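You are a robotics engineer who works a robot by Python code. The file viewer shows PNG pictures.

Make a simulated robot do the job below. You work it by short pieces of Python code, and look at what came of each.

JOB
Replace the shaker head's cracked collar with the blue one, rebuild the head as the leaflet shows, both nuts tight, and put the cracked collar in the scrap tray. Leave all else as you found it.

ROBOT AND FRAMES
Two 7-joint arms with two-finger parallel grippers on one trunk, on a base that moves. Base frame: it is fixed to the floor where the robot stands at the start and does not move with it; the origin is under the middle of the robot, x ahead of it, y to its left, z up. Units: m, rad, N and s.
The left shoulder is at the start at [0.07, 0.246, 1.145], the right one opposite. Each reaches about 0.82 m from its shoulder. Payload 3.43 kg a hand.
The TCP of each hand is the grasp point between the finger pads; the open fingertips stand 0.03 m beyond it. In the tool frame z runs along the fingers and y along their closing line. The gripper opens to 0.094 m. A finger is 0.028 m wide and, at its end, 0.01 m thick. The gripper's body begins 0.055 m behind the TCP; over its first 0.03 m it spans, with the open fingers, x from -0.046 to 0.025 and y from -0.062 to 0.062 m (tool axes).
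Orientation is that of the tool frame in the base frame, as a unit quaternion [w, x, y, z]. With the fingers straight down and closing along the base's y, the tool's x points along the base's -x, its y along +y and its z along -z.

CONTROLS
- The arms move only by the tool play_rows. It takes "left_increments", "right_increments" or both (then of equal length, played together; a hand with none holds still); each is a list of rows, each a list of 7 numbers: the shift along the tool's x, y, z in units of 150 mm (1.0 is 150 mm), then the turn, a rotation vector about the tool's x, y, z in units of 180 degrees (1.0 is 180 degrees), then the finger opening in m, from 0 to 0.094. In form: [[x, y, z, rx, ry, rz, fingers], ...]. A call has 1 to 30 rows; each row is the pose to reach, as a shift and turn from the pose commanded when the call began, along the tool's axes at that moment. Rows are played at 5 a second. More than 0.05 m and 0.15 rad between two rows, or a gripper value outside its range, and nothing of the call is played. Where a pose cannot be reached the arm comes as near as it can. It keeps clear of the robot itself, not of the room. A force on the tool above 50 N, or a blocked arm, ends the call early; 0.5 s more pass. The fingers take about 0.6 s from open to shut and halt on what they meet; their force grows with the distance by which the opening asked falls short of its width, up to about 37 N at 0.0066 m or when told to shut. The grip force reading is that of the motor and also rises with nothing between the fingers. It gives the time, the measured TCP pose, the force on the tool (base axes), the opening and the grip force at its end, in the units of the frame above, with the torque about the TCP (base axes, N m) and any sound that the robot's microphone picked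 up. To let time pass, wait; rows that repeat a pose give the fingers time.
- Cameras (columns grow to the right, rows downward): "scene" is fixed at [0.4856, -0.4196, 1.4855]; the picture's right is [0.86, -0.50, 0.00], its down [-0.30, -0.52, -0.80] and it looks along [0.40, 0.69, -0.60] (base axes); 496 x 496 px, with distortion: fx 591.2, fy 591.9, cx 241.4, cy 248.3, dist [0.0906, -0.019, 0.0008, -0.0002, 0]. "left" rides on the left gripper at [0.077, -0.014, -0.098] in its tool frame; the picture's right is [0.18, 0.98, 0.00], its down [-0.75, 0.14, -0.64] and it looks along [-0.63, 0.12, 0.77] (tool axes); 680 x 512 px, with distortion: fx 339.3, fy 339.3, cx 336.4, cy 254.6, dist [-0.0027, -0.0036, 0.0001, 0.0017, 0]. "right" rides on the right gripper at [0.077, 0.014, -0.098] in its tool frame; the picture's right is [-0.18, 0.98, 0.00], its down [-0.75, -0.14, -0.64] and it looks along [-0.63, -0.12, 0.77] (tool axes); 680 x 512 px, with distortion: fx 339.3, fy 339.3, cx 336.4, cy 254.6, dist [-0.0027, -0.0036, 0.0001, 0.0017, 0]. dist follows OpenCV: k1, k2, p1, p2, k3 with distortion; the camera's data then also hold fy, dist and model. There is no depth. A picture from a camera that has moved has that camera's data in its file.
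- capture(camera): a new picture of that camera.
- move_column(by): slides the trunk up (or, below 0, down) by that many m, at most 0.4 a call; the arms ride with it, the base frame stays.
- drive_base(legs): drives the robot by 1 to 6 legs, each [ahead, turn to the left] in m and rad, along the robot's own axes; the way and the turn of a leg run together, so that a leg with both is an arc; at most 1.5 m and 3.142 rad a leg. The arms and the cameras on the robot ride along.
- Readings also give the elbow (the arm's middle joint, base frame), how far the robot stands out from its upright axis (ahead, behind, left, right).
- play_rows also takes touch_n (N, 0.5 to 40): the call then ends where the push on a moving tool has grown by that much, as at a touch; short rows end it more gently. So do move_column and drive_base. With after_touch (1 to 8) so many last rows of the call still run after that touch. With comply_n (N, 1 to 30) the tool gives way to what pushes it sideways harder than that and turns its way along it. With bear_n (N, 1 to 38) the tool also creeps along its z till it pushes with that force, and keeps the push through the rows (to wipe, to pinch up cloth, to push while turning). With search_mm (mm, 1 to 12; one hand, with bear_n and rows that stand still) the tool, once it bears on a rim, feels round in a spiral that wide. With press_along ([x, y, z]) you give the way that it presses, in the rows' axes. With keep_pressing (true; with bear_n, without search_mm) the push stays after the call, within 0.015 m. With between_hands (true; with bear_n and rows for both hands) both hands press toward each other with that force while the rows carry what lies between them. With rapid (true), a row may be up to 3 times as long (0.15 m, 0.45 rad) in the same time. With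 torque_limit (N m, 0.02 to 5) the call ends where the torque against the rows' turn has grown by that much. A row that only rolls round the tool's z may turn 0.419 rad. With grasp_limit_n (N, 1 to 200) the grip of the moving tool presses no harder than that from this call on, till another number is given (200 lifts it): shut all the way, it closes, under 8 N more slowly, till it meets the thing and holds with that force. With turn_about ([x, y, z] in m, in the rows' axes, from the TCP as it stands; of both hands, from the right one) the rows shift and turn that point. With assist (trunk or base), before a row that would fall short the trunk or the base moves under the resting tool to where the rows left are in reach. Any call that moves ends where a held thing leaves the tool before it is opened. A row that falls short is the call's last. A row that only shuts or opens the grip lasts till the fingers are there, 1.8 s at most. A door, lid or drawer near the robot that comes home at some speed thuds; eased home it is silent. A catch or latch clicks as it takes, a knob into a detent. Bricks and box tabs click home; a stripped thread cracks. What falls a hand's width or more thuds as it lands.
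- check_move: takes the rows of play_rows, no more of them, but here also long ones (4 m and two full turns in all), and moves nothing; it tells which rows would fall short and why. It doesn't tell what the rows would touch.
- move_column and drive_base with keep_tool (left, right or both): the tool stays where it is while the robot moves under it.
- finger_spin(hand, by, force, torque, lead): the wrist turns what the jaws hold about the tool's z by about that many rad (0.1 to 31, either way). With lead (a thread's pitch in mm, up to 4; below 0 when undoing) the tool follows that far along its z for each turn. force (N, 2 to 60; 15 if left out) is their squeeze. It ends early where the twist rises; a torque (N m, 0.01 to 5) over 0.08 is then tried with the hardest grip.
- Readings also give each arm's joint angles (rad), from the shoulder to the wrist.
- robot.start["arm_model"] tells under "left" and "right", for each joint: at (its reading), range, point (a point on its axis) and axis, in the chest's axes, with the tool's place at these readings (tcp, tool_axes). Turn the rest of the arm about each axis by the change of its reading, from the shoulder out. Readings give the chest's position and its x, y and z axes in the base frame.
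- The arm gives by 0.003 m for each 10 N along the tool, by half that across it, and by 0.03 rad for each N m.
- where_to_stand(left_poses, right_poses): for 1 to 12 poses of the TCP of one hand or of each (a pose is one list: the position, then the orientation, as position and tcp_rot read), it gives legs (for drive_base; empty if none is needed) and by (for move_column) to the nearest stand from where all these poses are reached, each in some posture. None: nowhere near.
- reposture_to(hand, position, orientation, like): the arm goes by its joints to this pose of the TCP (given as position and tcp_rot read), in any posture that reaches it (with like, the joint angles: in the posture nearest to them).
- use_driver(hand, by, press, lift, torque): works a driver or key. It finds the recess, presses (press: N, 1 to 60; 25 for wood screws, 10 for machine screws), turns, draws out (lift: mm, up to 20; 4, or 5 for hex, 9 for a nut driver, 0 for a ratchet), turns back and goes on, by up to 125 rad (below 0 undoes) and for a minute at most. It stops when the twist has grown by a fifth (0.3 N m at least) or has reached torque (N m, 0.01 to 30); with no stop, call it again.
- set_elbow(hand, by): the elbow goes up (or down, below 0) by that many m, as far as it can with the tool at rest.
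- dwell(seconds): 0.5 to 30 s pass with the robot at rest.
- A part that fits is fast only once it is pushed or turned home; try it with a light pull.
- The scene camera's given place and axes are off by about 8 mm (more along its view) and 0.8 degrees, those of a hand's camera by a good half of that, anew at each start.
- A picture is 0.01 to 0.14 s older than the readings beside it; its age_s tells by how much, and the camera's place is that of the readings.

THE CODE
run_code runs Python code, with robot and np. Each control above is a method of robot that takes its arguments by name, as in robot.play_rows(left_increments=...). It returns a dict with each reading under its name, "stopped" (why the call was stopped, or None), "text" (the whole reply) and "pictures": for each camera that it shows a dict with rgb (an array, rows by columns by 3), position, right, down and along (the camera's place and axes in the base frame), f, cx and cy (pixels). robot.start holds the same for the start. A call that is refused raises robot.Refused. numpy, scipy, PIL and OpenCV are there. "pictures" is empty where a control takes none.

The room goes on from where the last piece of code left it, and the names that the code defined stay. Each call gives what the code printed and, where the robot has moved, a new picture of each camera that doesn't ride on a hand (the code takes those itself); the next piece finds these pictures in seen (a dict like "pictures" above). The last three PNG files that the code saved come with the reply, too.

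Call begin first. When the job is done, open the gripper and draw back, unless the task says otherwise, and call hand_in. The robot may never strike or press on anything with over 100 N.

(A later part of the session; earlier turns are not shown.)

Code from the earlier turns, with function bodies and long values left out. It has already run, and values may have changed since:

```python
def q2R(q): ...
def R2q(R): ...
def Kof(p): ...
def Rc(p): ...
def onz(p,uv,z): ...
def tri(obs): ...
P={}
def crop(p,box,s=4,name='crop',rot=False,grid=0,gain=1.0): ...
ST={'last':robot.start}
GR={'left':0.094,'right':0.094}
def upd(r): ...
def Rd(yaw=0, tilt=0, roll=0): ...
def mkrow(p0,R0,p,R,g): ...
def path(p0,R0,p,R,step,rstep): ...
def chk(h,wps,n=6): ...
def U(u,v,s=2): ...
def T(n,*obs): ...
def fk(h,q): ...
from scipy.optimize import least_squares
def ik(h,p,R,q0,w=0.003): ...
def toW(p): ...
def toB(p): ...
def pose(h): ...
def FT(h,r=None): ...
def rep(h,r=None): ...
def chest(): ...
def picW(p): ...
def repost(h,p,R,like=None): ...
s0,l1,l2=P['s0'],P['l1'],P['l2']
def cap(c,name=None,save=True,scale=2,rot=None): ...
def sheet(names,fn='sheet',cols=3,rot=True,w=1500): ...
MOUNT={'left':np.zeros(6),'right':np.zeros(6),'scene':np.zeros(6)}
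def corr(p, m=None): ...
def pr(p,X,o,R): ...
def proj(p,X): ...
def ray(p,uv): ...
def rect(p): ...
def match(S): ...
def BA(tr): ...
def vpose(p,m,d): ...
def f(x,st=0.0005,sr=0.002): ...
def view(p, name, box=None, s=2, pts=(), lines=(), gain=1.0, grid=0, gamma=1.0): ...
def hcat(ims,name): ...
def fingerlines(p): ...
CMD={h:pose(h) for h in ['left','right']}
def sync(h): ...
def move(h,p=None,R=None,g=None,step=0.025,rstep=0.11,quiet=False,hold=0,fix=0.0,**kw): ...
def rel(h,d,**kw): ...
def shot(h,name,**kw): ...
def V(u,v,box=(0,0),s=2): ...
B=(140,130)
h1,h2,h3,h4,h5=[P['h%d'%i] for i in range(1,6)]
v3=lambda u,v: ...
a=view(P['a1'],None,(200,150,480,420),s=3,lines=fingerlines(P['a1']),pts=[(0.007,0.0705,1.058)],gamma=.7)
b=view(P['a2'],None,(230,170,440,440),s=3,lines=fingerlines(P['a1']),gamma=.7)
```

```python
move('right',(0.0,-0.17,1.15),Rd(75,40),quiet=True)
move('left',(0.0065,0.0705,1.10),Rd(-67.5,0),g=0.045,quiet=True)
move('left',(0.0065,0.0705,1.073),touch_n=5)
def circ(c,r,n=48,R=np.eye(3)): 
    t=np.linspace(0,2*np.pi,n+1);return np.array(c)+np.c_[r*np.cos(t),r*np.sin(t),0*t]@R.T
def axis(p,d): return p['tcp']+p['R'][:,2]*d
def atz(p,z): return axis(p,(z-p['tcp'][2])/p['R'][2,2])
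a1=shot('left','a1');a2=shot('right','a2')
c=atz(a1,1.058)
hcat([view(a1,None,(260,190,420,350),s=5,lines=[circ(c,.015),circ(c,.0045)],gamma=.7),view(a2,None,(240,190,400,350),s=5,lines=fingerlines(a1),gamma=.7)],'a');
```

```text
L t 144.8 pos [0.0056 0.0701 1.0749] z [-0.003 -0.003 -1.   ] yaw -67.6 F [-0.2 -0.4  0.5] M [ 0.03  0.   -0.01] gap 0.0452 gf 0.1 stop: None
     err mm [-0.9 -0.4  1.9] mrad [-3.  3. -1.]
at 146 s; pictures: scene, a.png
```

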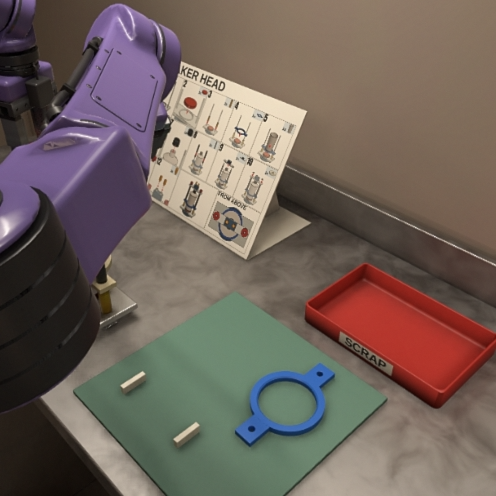

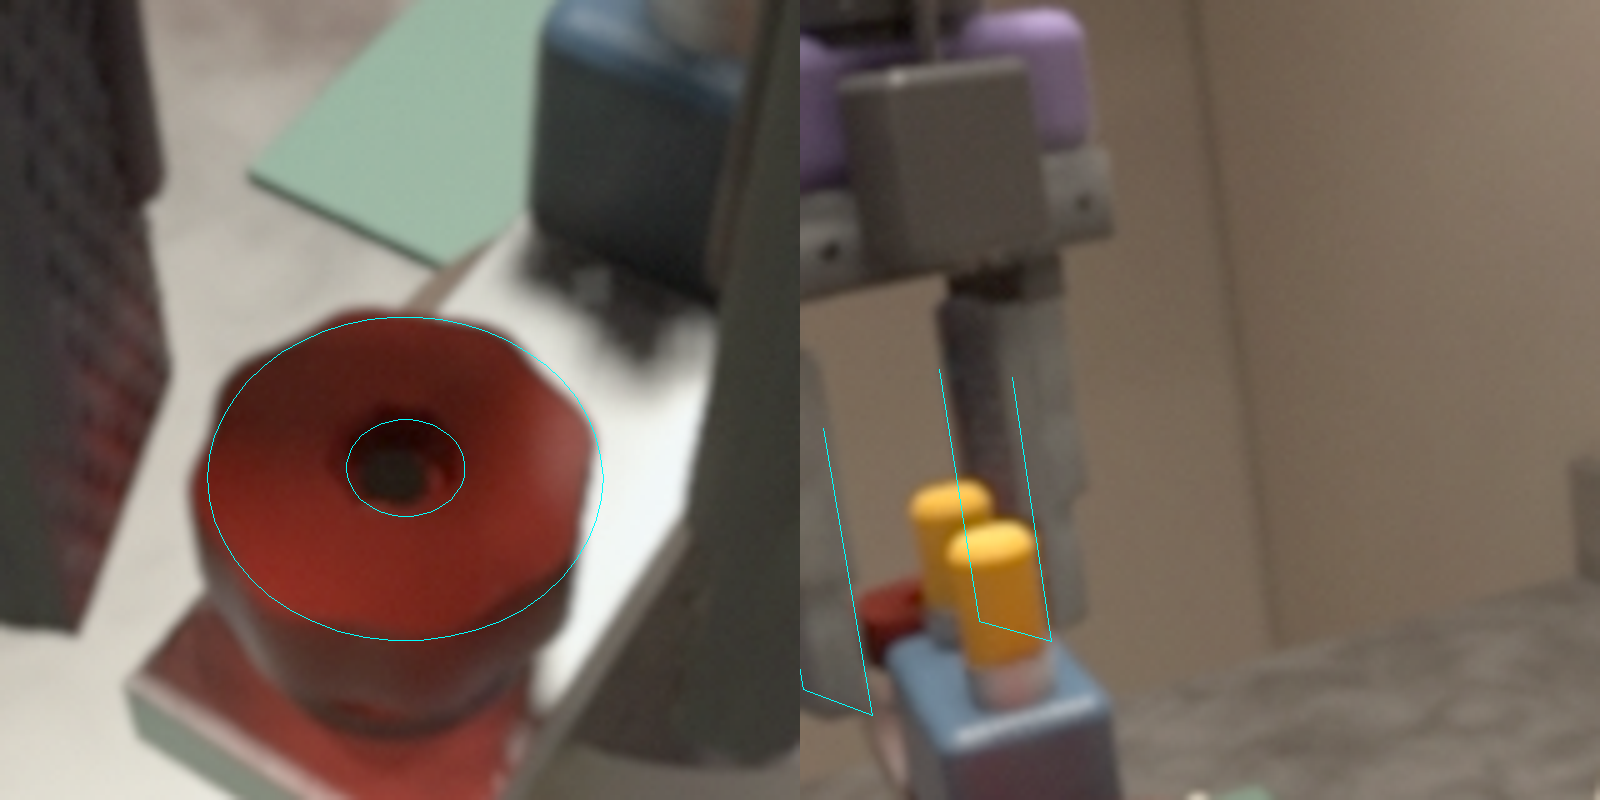

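```python
d=onz(a1,V(394,461,(260,190),5),1.058)-c;print(d,c)
rel('left',d+[0,0,-0.002],hold=2)
def grip(h,g,n=None,quiet=False,rows=3):
    GR[h]=g;kw={} if n is None else {'grasp_limit_n':n}
    r=upd(robot.play_rows(**{h+'_increments':[[0,0,0,0,0,0,g]]*rows},**kw))
    if r['stopped']: sync(h)
    if not quiet or r['stopped']: rep(h)
def force(h,s=1.0):
    upd(robot.dwell(seconds=s));F,M=FT(h);print(h,'F',F.round(2),'M',M.round(3),'pos',pose(h)[0],'gap',ST['last'][h+'_finger_gap']);return F
force('left')
grip('left',0.0,15);force('left')
a1=shot('left','a1');c=atz(a1,1.058)
view(a1,'a',(260,190,420,350),s=5,lines=[circ(c,.015),circ(c,.0045)],gamma=.7);
```

```text
[0.0011 0.     0.    ] [0.0059 0.07   1.058 ]
L t 146.5 pos [0.0067 0.0694 1.0722] z [-0.003 -0.003 -1.   ] yaw -67.6 F [-0.5  0.2 -0.1] M [ 0.01 -0.01 -0.01] gap 0.0452 gf 0.1 stop: None
     err mm [-0.9 -1.1  1.2] mrad [-3.  3. -1.]
left F [-0.01  0.41  0.8 ] M [ 0.005 -0.022  0.   ] pos [0.0064 0.0693 1.0721] gap 0.0452
L t 149.1 pos [0.0063 0.069  1.072 ] z [-0.003 -0.003 -1.   ] yaw -67.6 F [-1.   0.7  0. ] M [-0.02 -0.03  0.  ] gap 0.0308 gf 13.1 stop: None
left F [0.41 0.93 1.  ] M [-0.051  0.001  0.01 ] pos [0.0063 0.069  1.072 ] gap 0.0308
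at 151 s; pictures: scene, a.png
```

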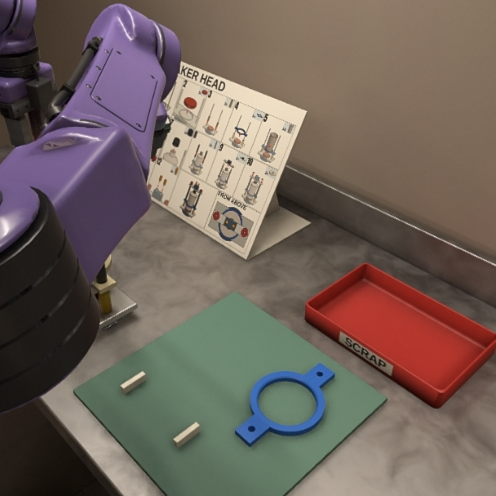

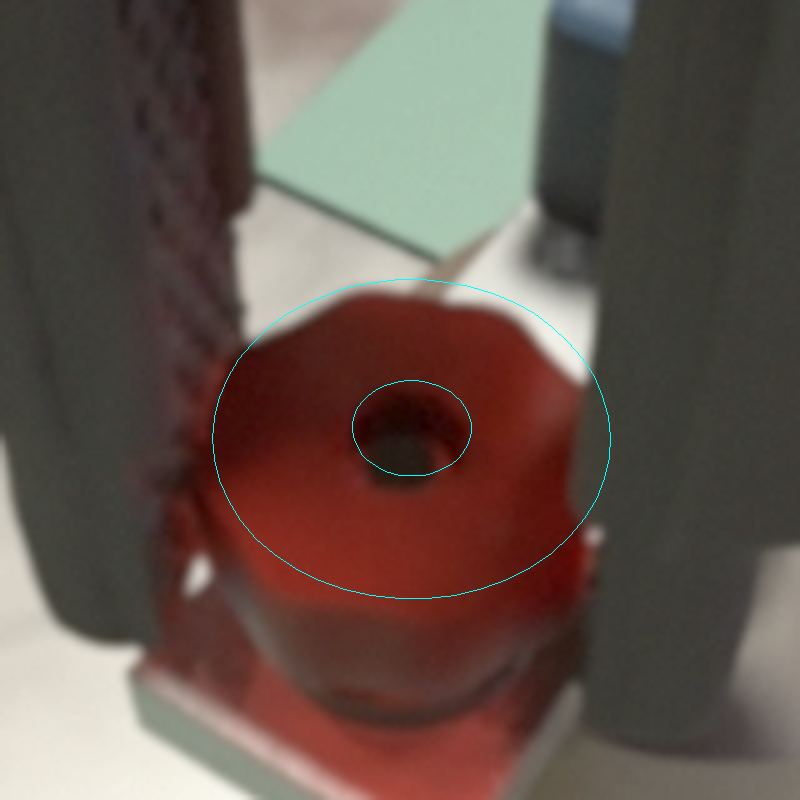

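```python
MOUNT['left'][0]-=0.0005
P['nutL_tight']=a1
grip('left',0.0,200,quiet=True)
def spin(h,**kw):
    r=upd(robot.finger_spin(hand=h,**kw));GR[h]=r[h+'_finger_gap'];sync(h);rep(h);print(r[h+'_joint angles']);return r
spin('left',by=-3.14,force=25,torque=1.5,lead=-1.25)
a1=shot('left','a1');c=atz(a1,1.058);a2=shot('right','a2')
hcat([view(a1,None,(260,190,420,350),s=4,lines=[circ(c,.015),circ(c,.0045)],gamma=.7),view(a2,None,(200,190,480,510),s=2,gamma=.7)],'a');
```

```text
L t 161.4 pos [0.0068 0.0734 1.0728] z [ 0.  0. -1.] yaw 112.7 F [ 0.2  0.5 -0.3] M [-0.01 -0.01 -0.02] gap 0.0475 gf 0.1 stop: None
   > fingers rolled: -3.142
   > strokes: 2
[2.73, -0.19, 0.41, 1.941, 0.23, -0.873, 2.646]
at 162 s; pictures: scene, a.png
```

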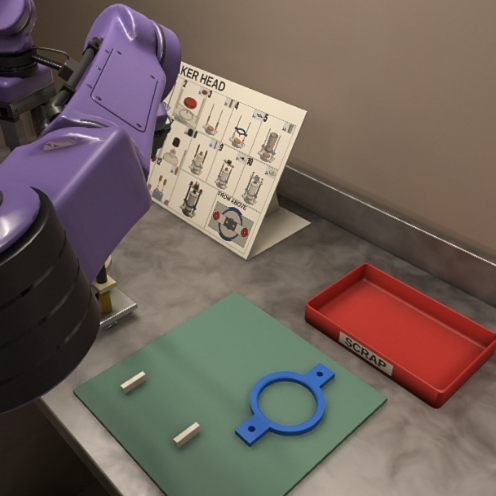

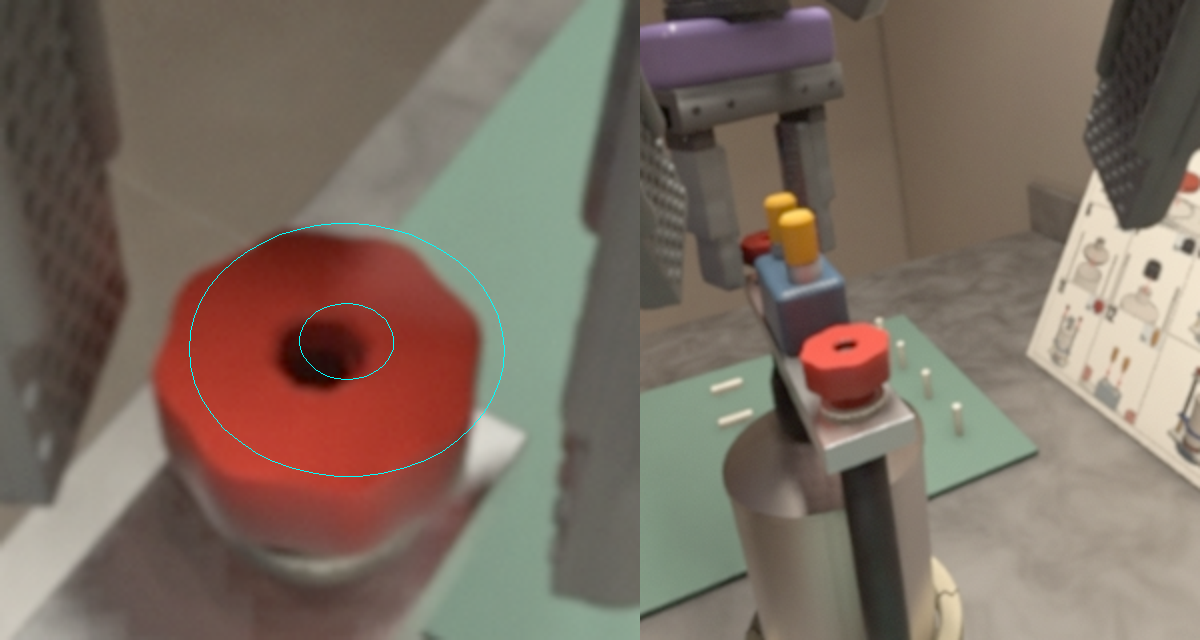

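```python
print(onz(a1,V(320,352,(260,190),4),1.0586),c, ST['last']['chest position'], ST['last']['left_elbow'])
move('left',(0.0068,0.0702,1.073),Rd(20,0),g=0.05,rstep=0.14);move('left',None,Rd(-90,0),rstep=0.14,hold=2)
print(ST['last']['left_joint angles'])
a1=shot('left','a1');c=atz(a1,1.0586)
view(a1,'a',(260,190,420,350),s=4,lines=[circ(c,.015),circ(c,.0045)],gamma=.7);
```

```text
[0.0057 0.0705 1.0586] [0.0068 0.0734 1.058 ] [0.2309, 0.3058, 1.2396] [0.3953, 0.5255, 1.4903]
L t 165.5 pos [0.0063 0.0687 1.0727] z [ 0.  0. -1.] yaw 20.0 F [-0.2 -0.6 -0.3] M [ 0.04 -0.01 -0.01] gap 0.0496 gf 0.1 stop: None
     err mm [-0.5 -1.5 -0.3] mrad [0. 0. 0.]
L t 168.9 pos [0.0069 0.0689 1.0728] z [-0.003  0.    -1.   ] yaw -90.1 F [-0.5  0.6  0.5] M [0.05 0.03 0.  ] gap 0.0496 gf 0.0 stop: None
     err mm [ 0.1 -1.3 -0.2] mrad [ 0.  3. -3.]
[2.199, 0.452, 0.991, 1.93, -0.712, -1.372, 0.026]
at 169 s; pictures: scene, a.png
```

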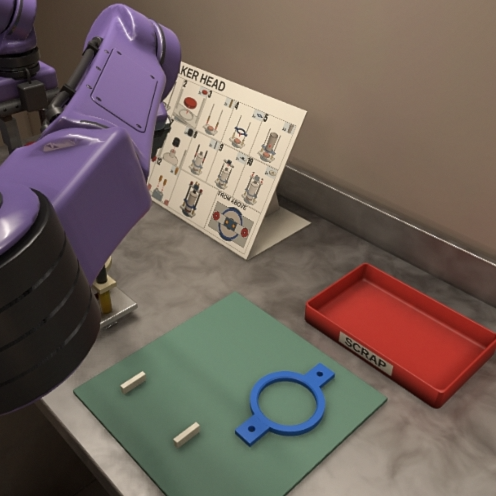

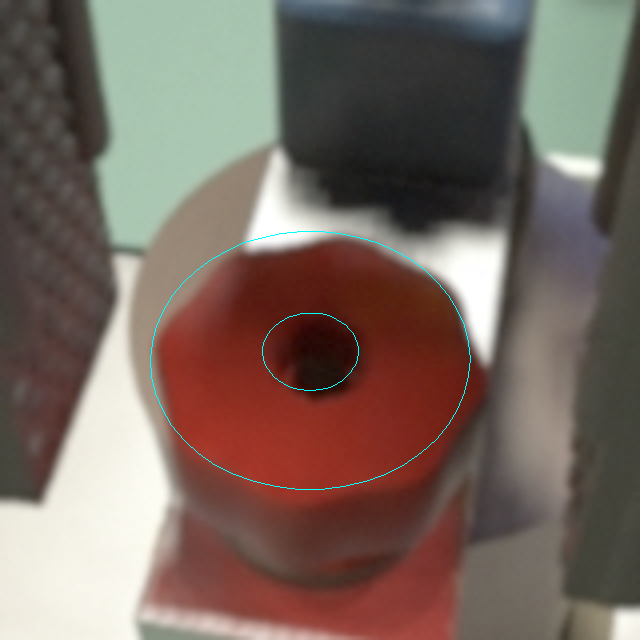

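```python
d=onz(a1,V(321,360,(260,190),4),1.0586)-c;print(d,c+d)
rel('left',d,hold=2,quiet=True)
b0=shot('right','b0')
spin('left',by=-12.57,force=20,torque=1.5,lead=-1.25)
a1=shot('left','a1');c=atz(a1,1.061);a2=shot('right','a2')
hcat([view(a1,None,(260,190,420,350),s=4,lines=[circ(c,.015),circ(c,.0045)],gamma=.7),view(b0,None,(220,270,300,370),s=6,gamma=.7),view(a2,None,(220,270,300,370),s=6,gamma=.7)],'a');
```

```text
[-0.0012  0.0009  0.    ] [0.0056 0.0697 1.0586]
L t 222.4 pos [0.0062 0.0719 1.0738] z [-0.004 -0.008 -1.   ] yaw 90.4 F [ 0.4 -0.1 -0.2] M [-0.01  0.    0.01] gap 0.0478 gf 0.0 stop: None
   > fingers rolled: -12.566
   > strokes: 5
[2.704, -0.117, 0.447, 1.936, 0.12, -0.89, 2.347]
at 223 s; pictures: scene, a.png
```

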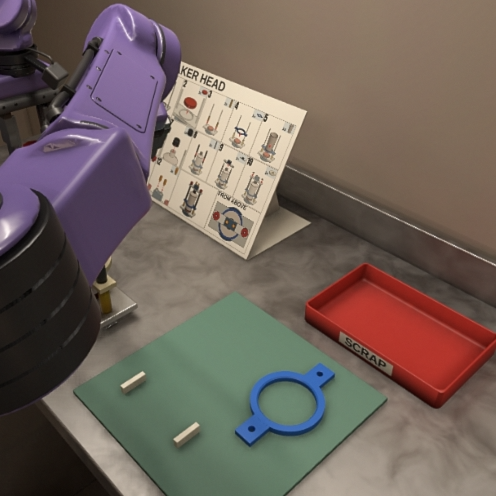

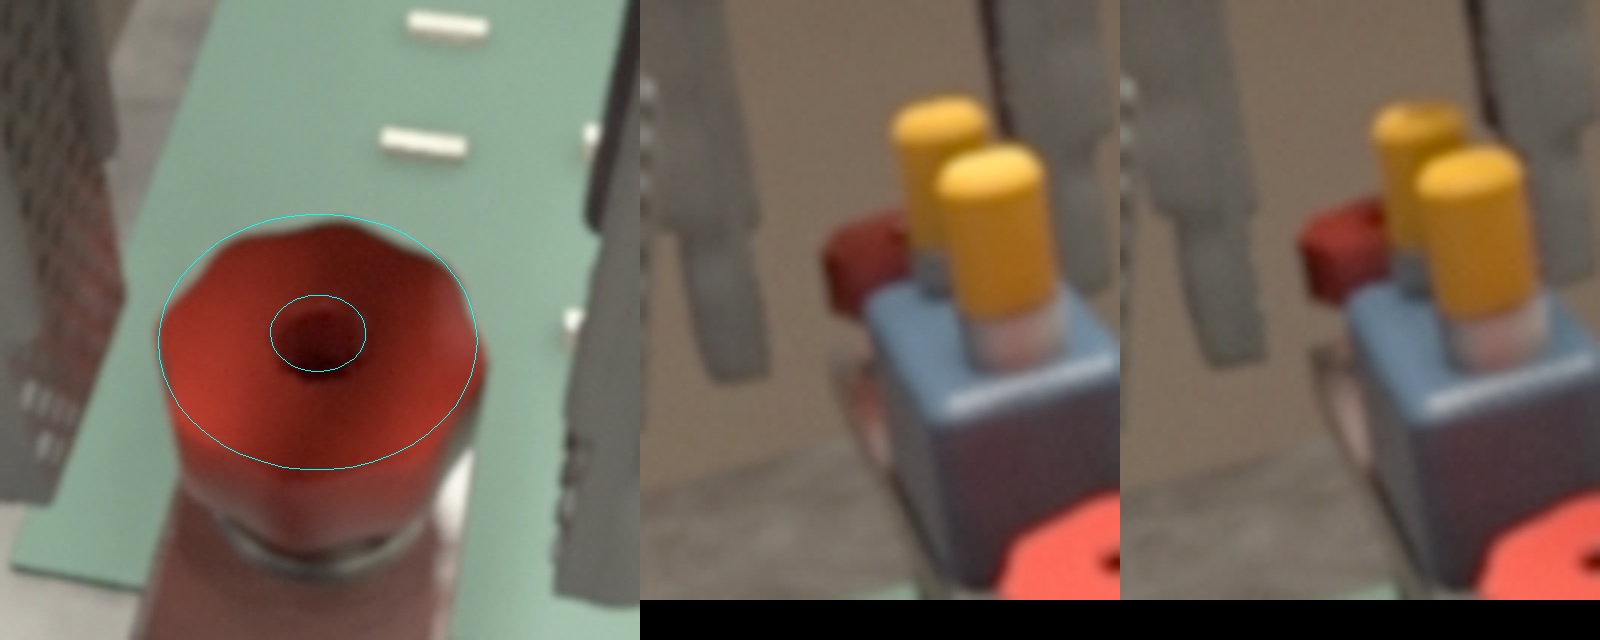

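```python
def yawto(h,yaw,p=None,g=None,**kw):
    R=CMD[h][1];y0=np.degrees(np.arctan2(-R[0,1],R[1,1]))
    if abs(yaw-y0)>120: move(h,p,Rd((yaw+y0)/2,0),g=g,rstep=0.14,quiet=True)
    return move(h,p,Rd(yaw,0),g=g,rstep=0.14,**kw)
yawto('left',-90,(0.006,0.0705,1.075),g=0.046,quiet=True)
spin('left',by=-31,force=20,torque=1.5,lead=-1.25)
a1=shot('left','a1');c=atz(a1,1.067);a2=shot('right','a2')
hcat([view(a1,None,(260,190,420,350),s=4,lines=[circ(c,.015),circ(c,.0045)],gamma=.7),view(a2,None,(220,270,300,370),s=6,gamma=.7)],'a');
```

```text
L t 263.9 pos [0.006  0.0717 1.0838] z [ 0.002 -0.007 -1.   ] yaw 119.6 F [0.1 0.5 0.2] M [ 0.02 -0.02  0.  ] gap 0.0311 gf 17.0 stop: it has come off its thread and is still held
   > fingers rolled: -9.966
   > strokes: 4
   > stopped: it has come off its thread and is still held
[2.789, -0.248, 0.379, 1.939, 0.372, -0.911, 2.676]
at 265 s; pictures: scene, a.png
```

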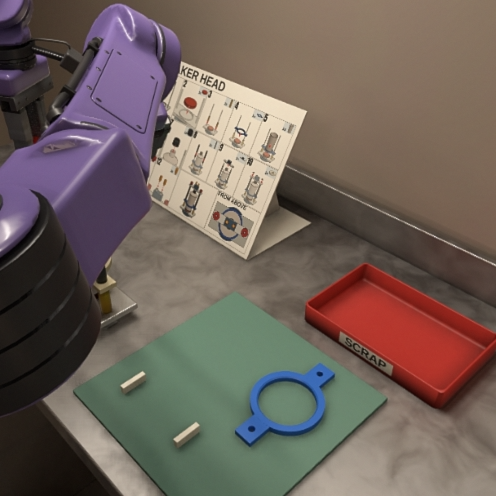

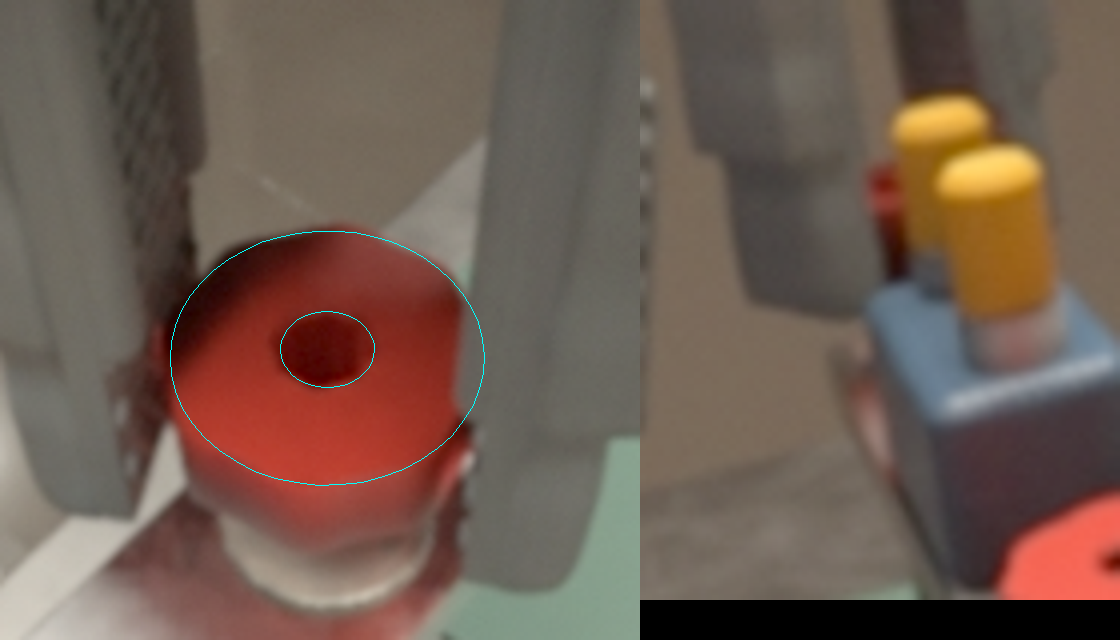

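```python
GR['left']=0.0
rel('left',(0,0,0.03),touch_n=4,step=0.005)
rel('left',(0,0,0.04),quiet=True)
move('left',(-0.02,0.22,1.15),Rd(50,0),quiet=True)
move('left',(-0.04,0.25,1.05),Rd(0,0),quiet=True)
move('left',(-0.05,0.25,0.88),Rd(0,0))
m1=shot('left','m1');view(m1,'a',s=2,gamma=.8);print(ST['last']['left_joint angles'])
```

```text
L t 266.8 pos [0.0076 0.0709 1.1118] z [ 0.001 -0.008 -1.   ] yaw 119.7 F [-0.4 -0.2 -1. ] M [-0.03  0.03 -0.01] gap 0.0307 gf 35.8 stop: None
     err mm [ 1.6 -0.8 -2. ] mrad [-2.  1.  2.]
L t 275.1 pos [-0.0519  0.2486  0.8771] z [-0.004 -0.002 -1.   ] yaw 0.2 F [0.1 0.3 1.2] M [ 0.02 -0.01  0.02] gap 0.0307 gf 36.4 stop: None
     err mm [-1.9 -1.4 -2.9] mrad [-2.  4.  4.]
[2.194, 0.539, 0.236, 2.155, -1.374, -0.579, 1.356]
at 276 s; pictures: scene, a.png
```

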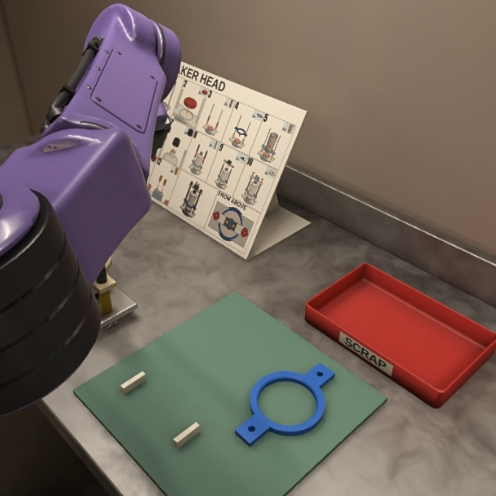

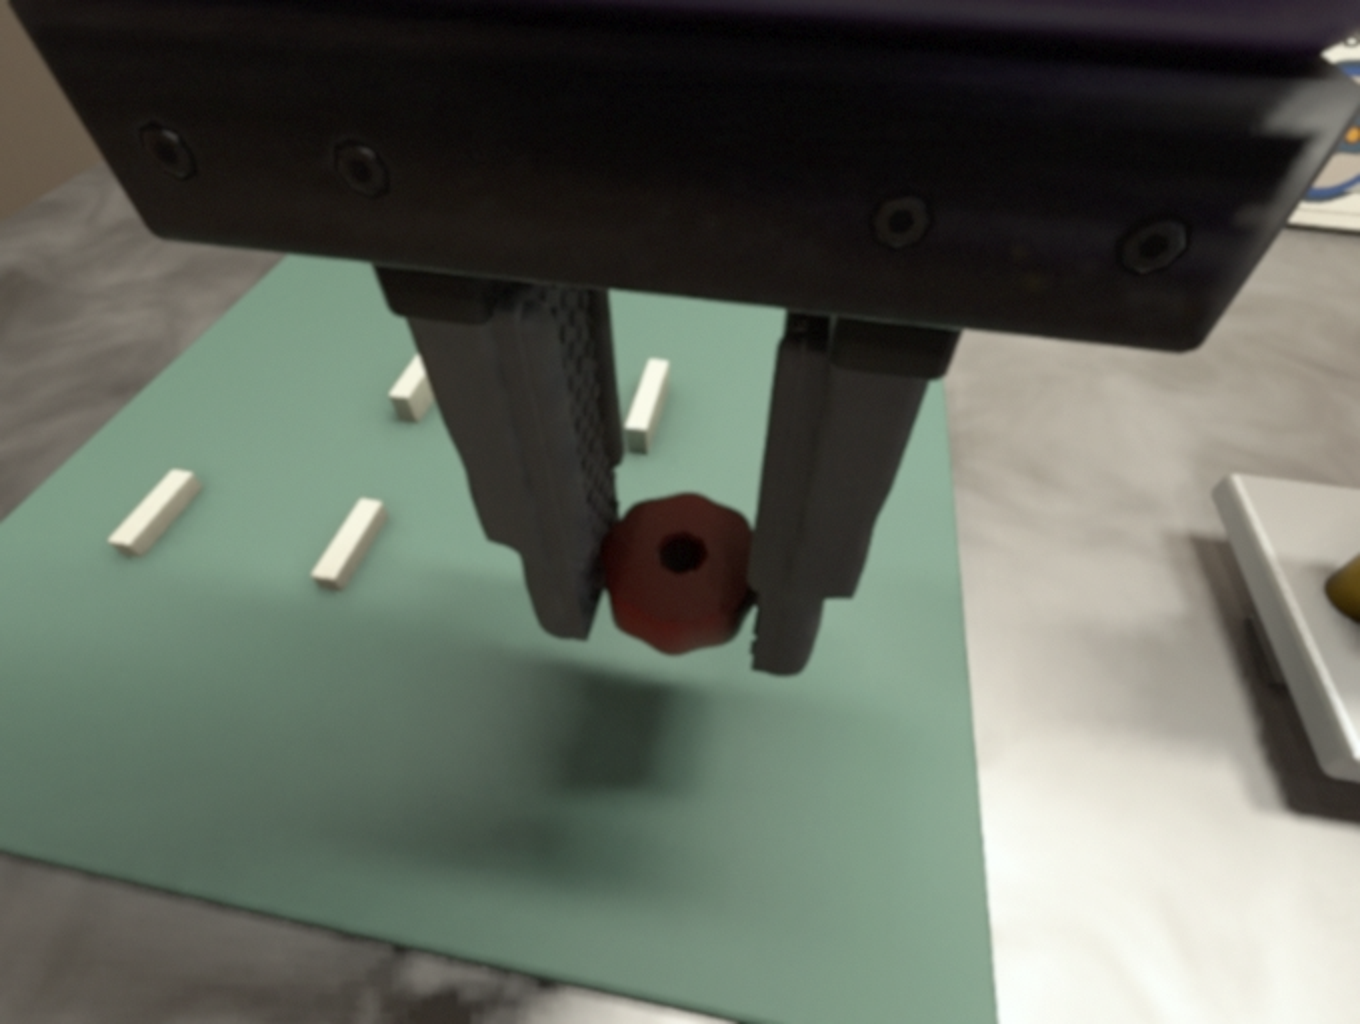

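```python
move('left',(-0.05,0.26,0.835),quiet=True)
def down(h,dz,n=3,step=0.001): return rel(h,(0,0,-dz),step=step,touch_n=n)
down('left',0.022);force('left')
```

```text
L t 280.2 pos [-0.0483  0.258   0.8213] z [-0.004 -0.002 -1.   ] yaw 0.1 F [ 1.1 -0.1  0.8] M [ 0.07  0.02 -0.02] gap 0.0307 gf 35.9 stop: stopped in row 16 (left hand): the force on the tool changed by as much as was asked; the commanded pose now lies on the row's line, as far along as the tool got
   > stopped in row 16 (left hand): the force on the tool changed by as much as was asked; the commanded pose now lies on the row's line, as far along as the tool got
     err mm [ 1.7 -2.   8.3] mrad [-2.  4.  2.]
left F [-0.86  0.29  0.1 ] M [-0.024 -0.015 -0.01 ] pos [-0.0503  0.2587  0.8232] gap 0.0307
at 281 s; pictures: scene
```

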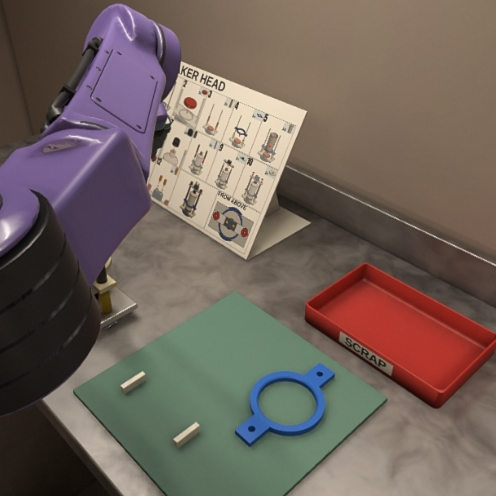

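```python
sync('left');rel('left',(0,0,-0.001),quiet=True);force('left')
grip('left',0.046,quiet=True);PARK={'nutL':CMD['left']}
m2=shot('left','m2')
rel('left',(0,0,0.06),quiet=True);m3=shot('left','m3')
move('left',(-0.02,0.25,1.12),Rd(-45,0),quiet=True);move('left',(0.006,0.071,1.12),Rd(-90,0),g=0.032,quiet=True);move('left',(0.006,0.071,1.085),hold=2)
w1=shot('left','w1');c=atz(w1,1.038)
hcat([view(m2,None,(260,190,420,350),s=3,gamma=.7),view(w1,None,(250,220,420,400),s=5,lines=[circ(c,.01),circ(atz(w1,1.0565),.004)],gamma=.8)],'a');
```

```text
left F [-0.1   0.94  2.9 ] M [ 0.023  0.056 -0.02 ] pos [-0.0503  0.2587  0.8232] gap 0.0307
L t 291.4 pos [0.0046 0.0709 1.0853] z [-0.003  0.    -1.   ] yaw -90.1 F [-0.8  0.8  0.1] M [ 0.01  0.02 -0.01] gap 0.0318 gf 0.0 stop: None
     err mm [-1.4 -0.1  0.3] mrad [ 0.  3. -1.]
at 292 s; pictures: scene, a.png
```

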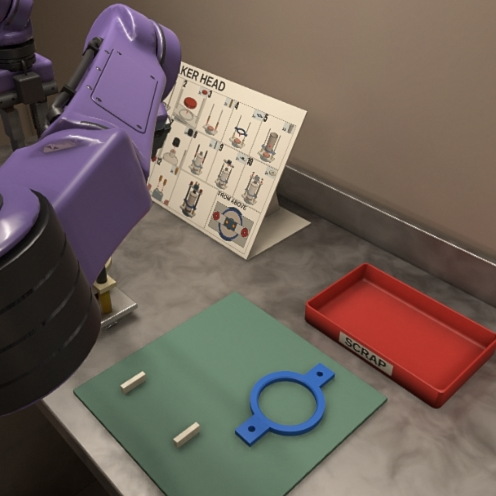

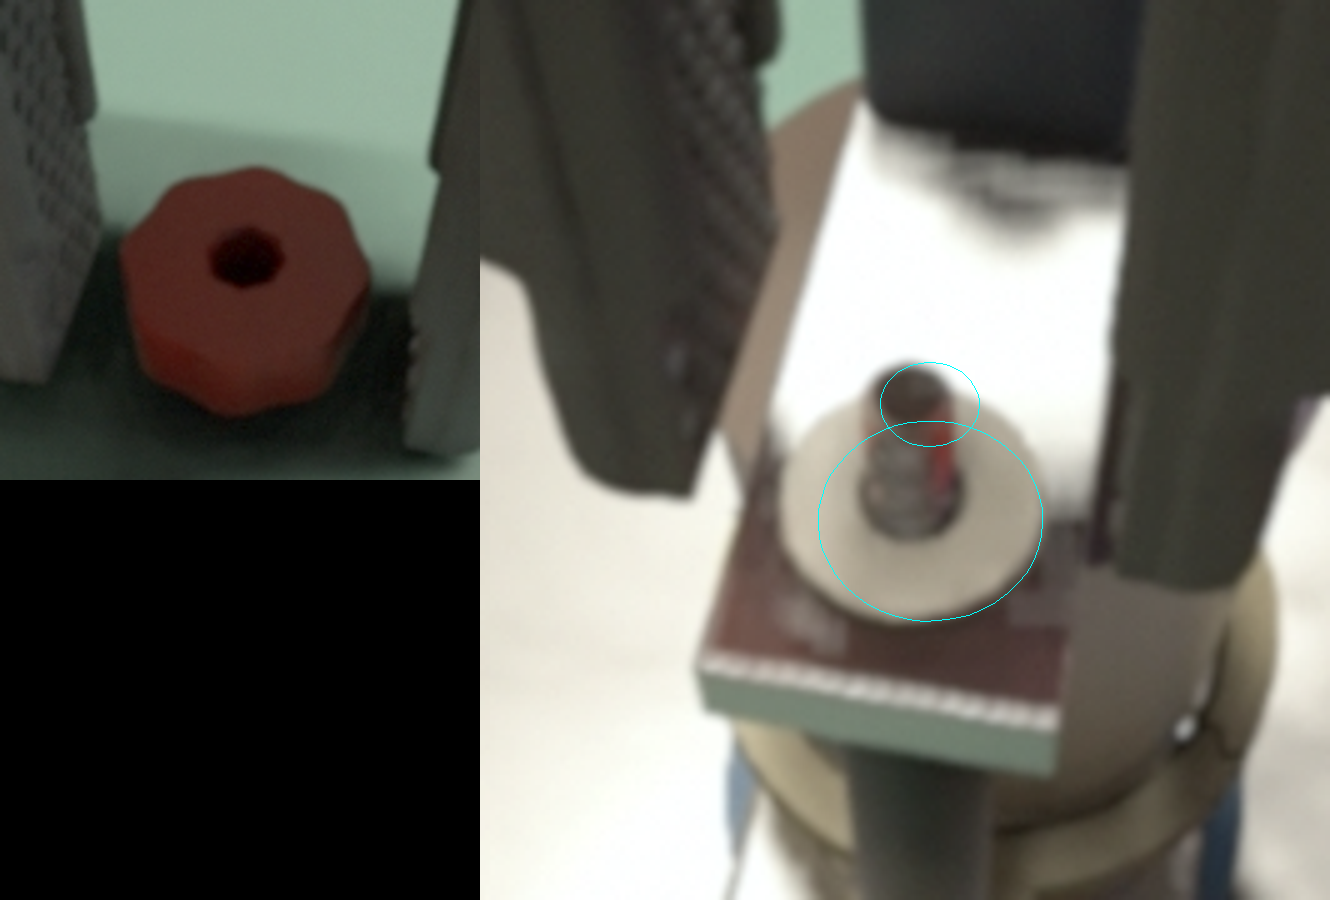

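```python
from scipy.ndimage import map_coordinates,gaussian_filter
def fitcirc(p,c,r,w=0.002,fixr=False,arcs=None,n=72,it=3,pol=0,chan=None):
    c=np.array(c,float);img=gaussian_filter(p['rgb'].astype(float),(0.6,0.6,0))
    if chan is not None: img=(img@np.array(chan,float))[...,None]
    for k in range(it):
        ts=np.linspace(0,2*np.pi,n,endpoint=False)
        if arcs is not None: ts=np.array([t for t in ts if any((np.degrees(t)-a)%360<=(b-a) for a,b in arcs)])
        rs=np.arange(-w,w+1e-9,0.00005)+r;pts=[];ws=[]
        for t in ts:
            X=c+np.outer(rs,[np.cos(t),np.sin(t),0]);uv=proj(p,X)
            pf=np.array([map_coordinates(img[...,ch],[uv[:,1],uv[:,0]],order=1) for ch in range(img.shape[2])]).T
            dg=np.gradient(gaussian_filter(pf,(3,0)),axis=0);g=np.linalg.norm(dg,axis=1) if pol==0 else pol*dg.sum(1)
            i=g.argmax()
            if 1<i<len(g)-2: pts.append(X[i,:2]);ws.append(g[i])
        pts=np.array(pts)
        f=lambda x:(np.linalg.norm(pts-x[:2],axis=1)-(r if fixr else x[2]))*1000
        s=least_squares(f,np.r_[c[:2],r],loss='cauchy',f_scale=0.15,x_scale=0.001);c[:2]=s.x[:2];r=r if fixr else s.x[2];w=max(w*.6,0.0008)
    return c,r,float(np.mean(abs(f(s.x))<0.25)*len(pts)/len(ts))
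def around(p,X,hw=60,hh=60):
    uv=proj(p,X)[0]
    if p['cam']!='scene': uv=np.array([679,511])-uv
    u,v=uv.round().astype(int);return (int(u-hw),int(v-hh),int(u+hw),int(v+hh))
cw,rw,qq=fitcirc(w1,(0.0062,0.0695,1.038),0.012);print(cw,rw,qq,cw-atz(w1,1.038))
move('left',(0.0072,0.0697,1.085),Rd(0,0),hold=2)
w2=shot('left','w2');cw2,rw2,qq=fitcirc(w2,cw,0.012);print(cw2,rw2,qq,cw2-atz(w2,1.038))
hcat([view(w1,None,around(w1,cw),s=5,lines=[circ(cw,rw)],gamma=.8),view(w2,None,around(w2,cw),s=5,lines=[circ(cw2,rw2)],pts=[atz(w2,1.038)],gamma=.8)],'a');
```

```text
[0.0069 0.0693 1.038 ] 0.011897514173313578 0.7777777777777778 [ 0.0021 -0.0018  0.    ]
L t 295.3 pos [0.0064 0.0702 1.0835] z [ 0.004  0.002 -1.   ] yaw -0.2 F [1.  0.7 0.1] M [ 0.03 -0.03 -0.02] gap 0.0318 gf 0.1 stop: None
     err mm [-0.8  0.5 -1.5] mrad [ 2. -4. -4.]
[0.0068 0.0704 1.038 ] 0.011829735743792404 0.5 [0.0004 0.0003 0.    ]
at 296 s; pictures: scene, a.png
```

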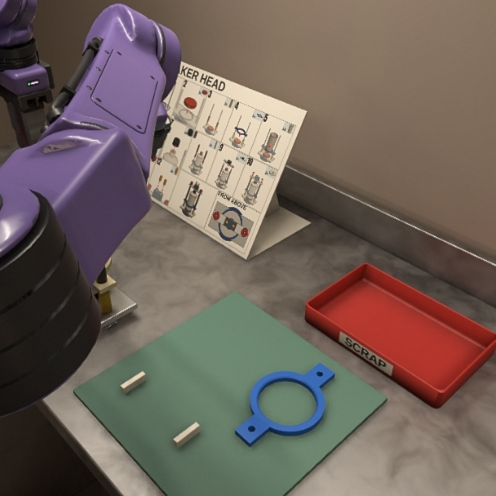

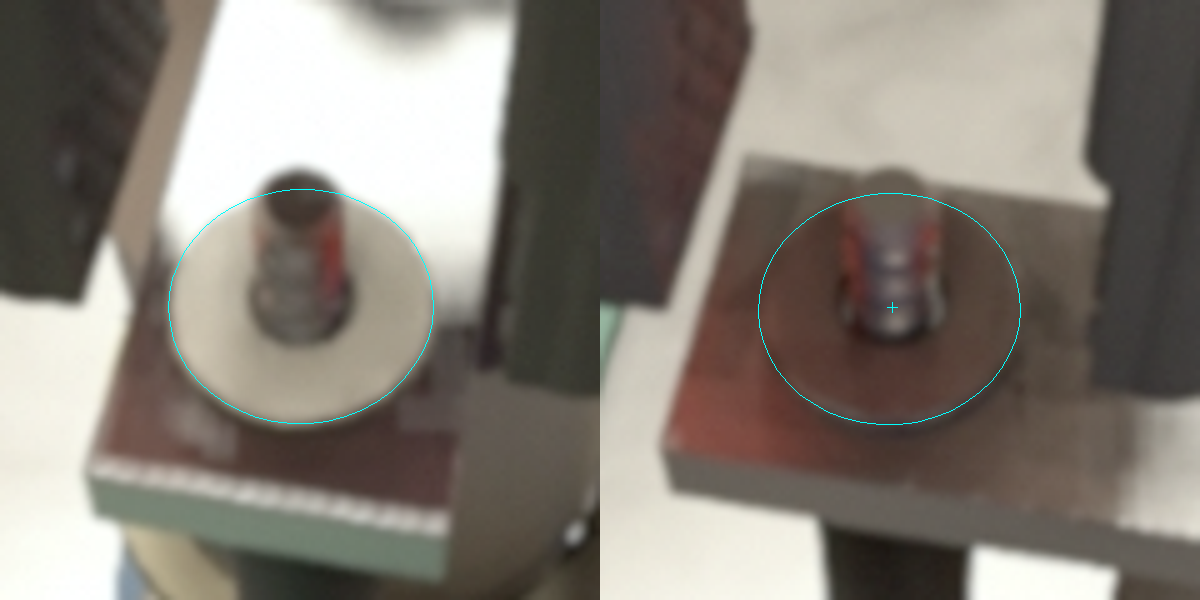

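```python
rel('left',(0.0005,0,-0.010),quiet=True,step=0.005)
down('left',0.014,n=2.5,step=0.0007);force('left')
w3=shot('left','w3');view(w3,'a',around(w3,cw,80,70),s=5,gamma=.6,pts=[atz(w3,1.038)]);
```

```text
L t 300.3 pos [0.0072 0.0702 1.0651] z [ 0.004  0.002 -1.   ] yaw -0.2 F [0.1 0.5 0.5] M [-0.01 -0.02 -0.03] gap 0.0318 gf 0.0 stop: stopped in row 14 (left hand): the force on the tool changed by as much as was asked; the commanded pose now lies on the row's line, as far along as the tool got
   > stopped in row 14 (left hand): the force on the tool changed by as much as was asked; the commanded pose now lies on the row's line, as far along as the tool got
     err mm [-0.5  0.5  4.1] mrad [ 2. -4. -4.]
left F [ 0.07 -0.63 -0.1 ] M [0.041 0.001 0.01 ] pos [0.0072 0.0701 1.0653] gap 0.0318
at 302 s; pictures: scene, a.png
```

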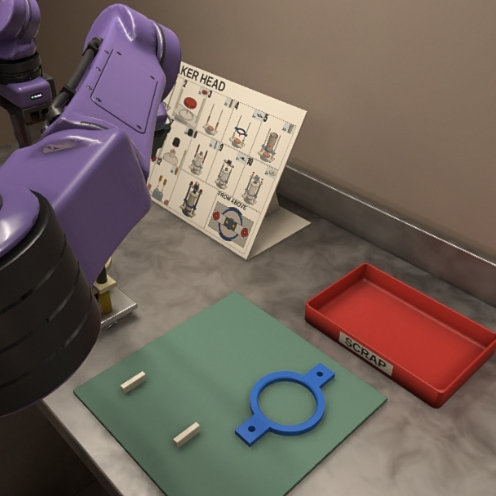

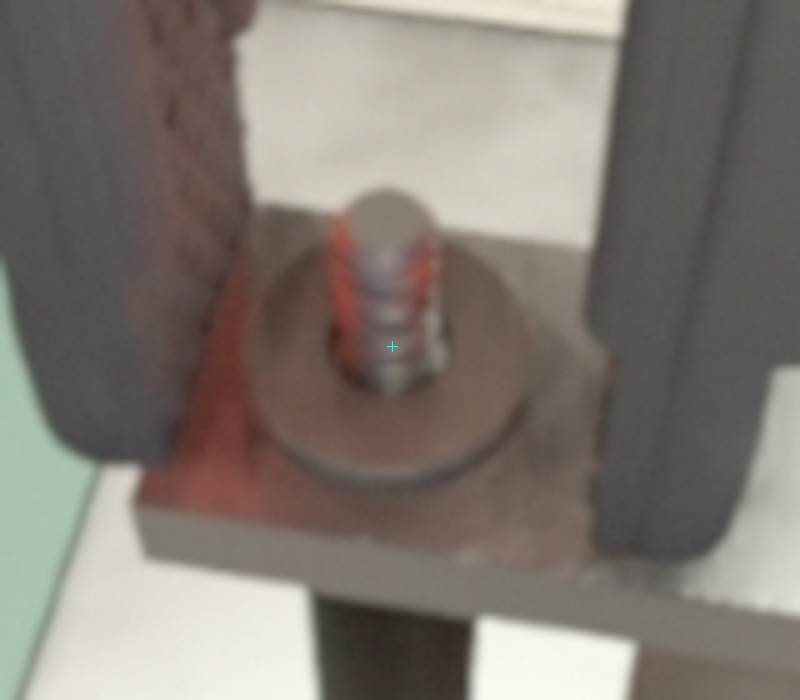

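```python
sync('left');grip('left',0.0,20);force('left');TE={'washL':pose('left')}
w4=shot('left','w4')
rel('left',(0,0,0.03),touch_n=3,step=0.002)
w5=shot('left','w5')
hcat([view(w4,None,(260,240,420,390),s=5,gamma=.6),view(w5,None,(260,240,420,390),s=5,gamma=.6)],'a');
```

```text
L t 303.0 pos [0.0073 0.0707 1.0652] z [ 0.006  0.003 -1.   ] yaw -0.2 F [2.  1.9 0.9] M [ 0.06 -0.02  0.  ] gap 0.023 gf 17.1 stop: None
left F [0.87 2.57 0.5 ] M [ 0.052 -0.042 -0.01 ] pos [0.0072 0.0707 1.0652] gap 0.023
L t 305.8 pos [0.0073 0.0698 1.0683] z [ 0.004  0.002 -1.   ] yaw -0.2 F [0.1 1.8 0. ] M [ 0.    0.   -0.02] gap 0.023 gf 17.3 stop: stopped in row 4 (left hand): the force on the tool changed by as much as was asked; the commanded pose now lies on the row's line, as far along as the tool got
   > stopped in row 4 (left hand): the force on the tool changed by as much as was asked; the commanded pose now lies on the row's line, as far along as the tool got
     err mm [  0.   -0.3 -26.9] mrad [0. 0. 0.]
at 306 s; pictures: scene, a.png
```

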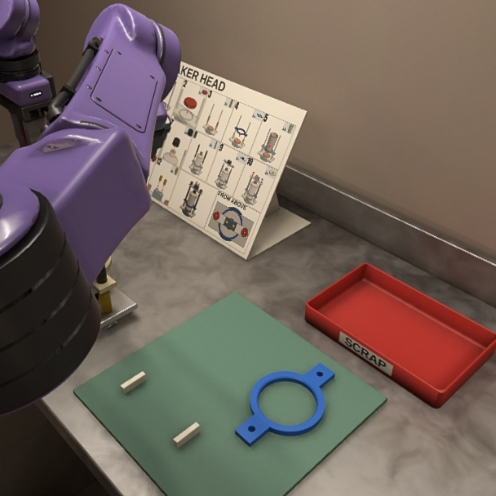

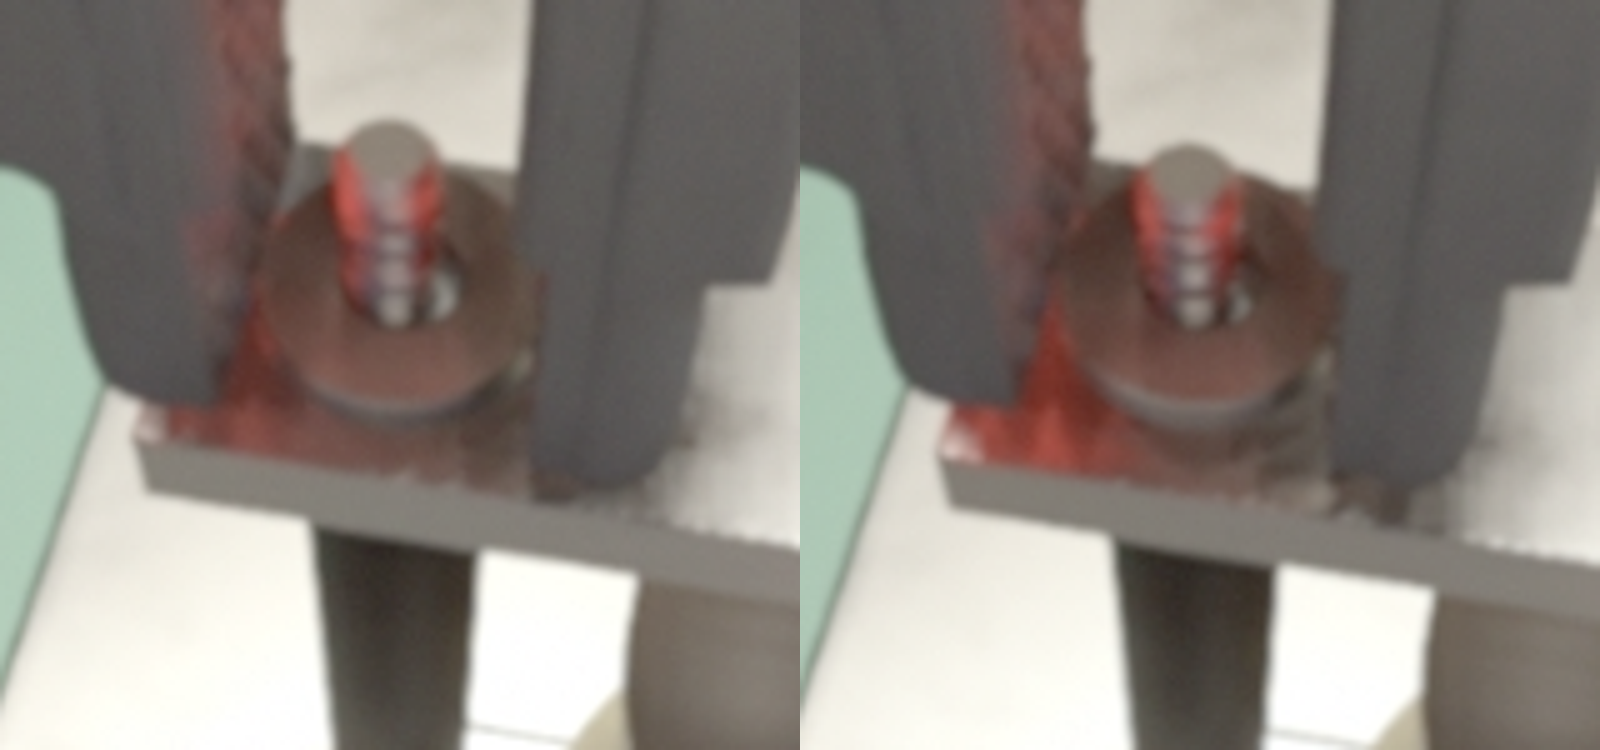

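```python
rel('left',(0,0.0008,0),quiet=True,hold=2);force('left')
rel('left',(0,0,0.027),touch_n=4,step=0.002)
w5=shot('left','w5');view(w5,'a',(260,240,420,390),s=5,gamma=.6);
```

```text
left F [-0.63  0.86 -0.3 ] M [ 0.005 -0.022  0.03 ] pos [0.0073 0.0698 1.0679] gap 0.023
L t 311.1 pos [0.0079 0.0703 1.0935] z [ 0.004  0.002 -1.   ] yaw -0.2 F [-0.1  0.1  0. ] M [ 0.01 -0.01 -0.01] gap 0.023 gf 16.8 stop: None
     err mm [ 0.6 -0.2 -1.8] mrad [0. 0. 0.]
at 312 s; pictures: scene, a.png
```

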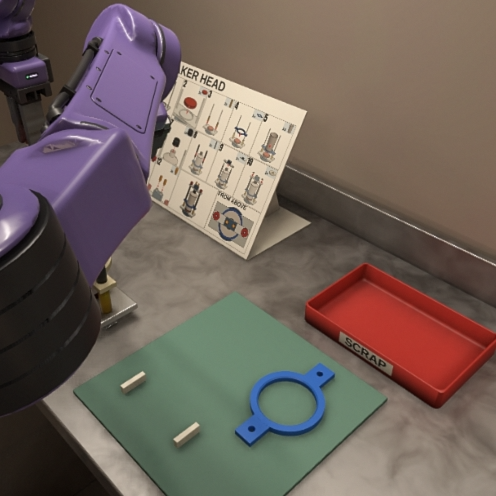

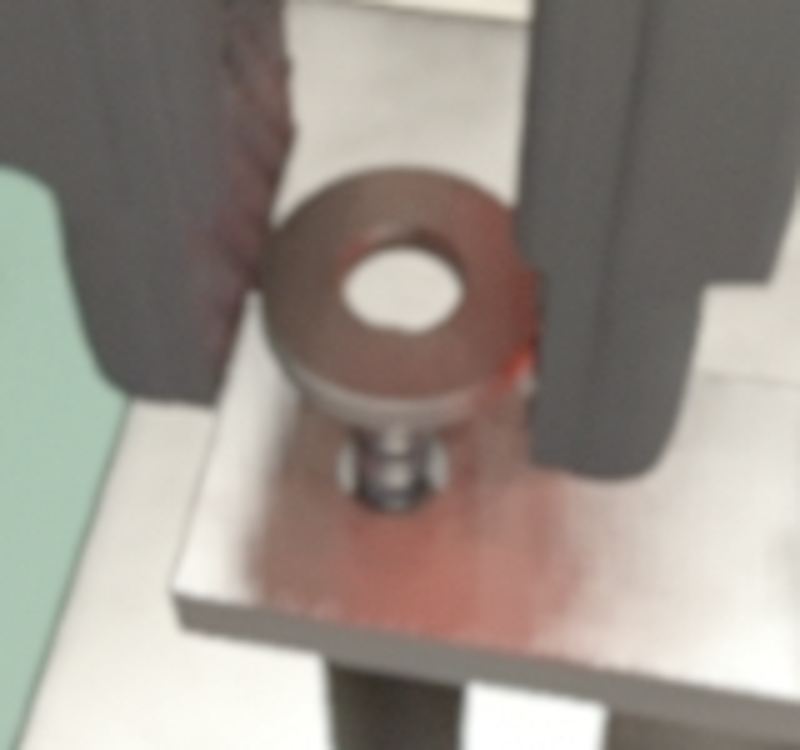

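```python
move('left',(0.007,0.10,1.12),quiet=True);move('left',(0.02,0.22,1.12),quiet=True);move('left',(0.02,0.22,0.83),quiet=True)
down('left',0.02,n=2.5,step=0.0008);force('left')
grip('left',0.034,quiet=True);PARK['washL']=pose('left')
rel('left',(0,0,0.03),quiet=True,step=0.01);m4=shot('left','m4')
move('left',(0.03,0.27,0.93),quiet=True,g=0.094);m5=shot('left','m5')
move('left',(0.0,0.33,1.15),Rd(-30,0),quiet=True)
hcat([view(m4,None,(260,240,420,390),s=3,gamma=.6),view(m5,None,(0,130,680,512),s=1.5,gamma=.8)],'a');
```

```text
L t 321.0 pos [0.0196 0.2204 0.8171] z [ 0.004  0.002 -1.   ] yaw -0.2 F [-0.1  0.7 -0.7] M [-0.01  0.02  0.  ] gap 0.023 gf 17.1 stop: stopped in row 17 (left hand): the force on the tool changed by as much as was asked; the commanded pose now lies on the row's line, as far along as the tool got
   > stopped in row 17 (left hand): the force on the tool changed by as much as was asked; the commanded pose now lies on the row's line, as far along as the tool got
     err mm [-0.4  0.4  7.1] mrad [0. 0. 0.]
left F [-0.15  0.24  0.6 ] M [-0.025  0.026  0.   ] pos [0.0196 0.2204 0.8171] gap 0.023
at 329 s; pictures: scene, a.png
```

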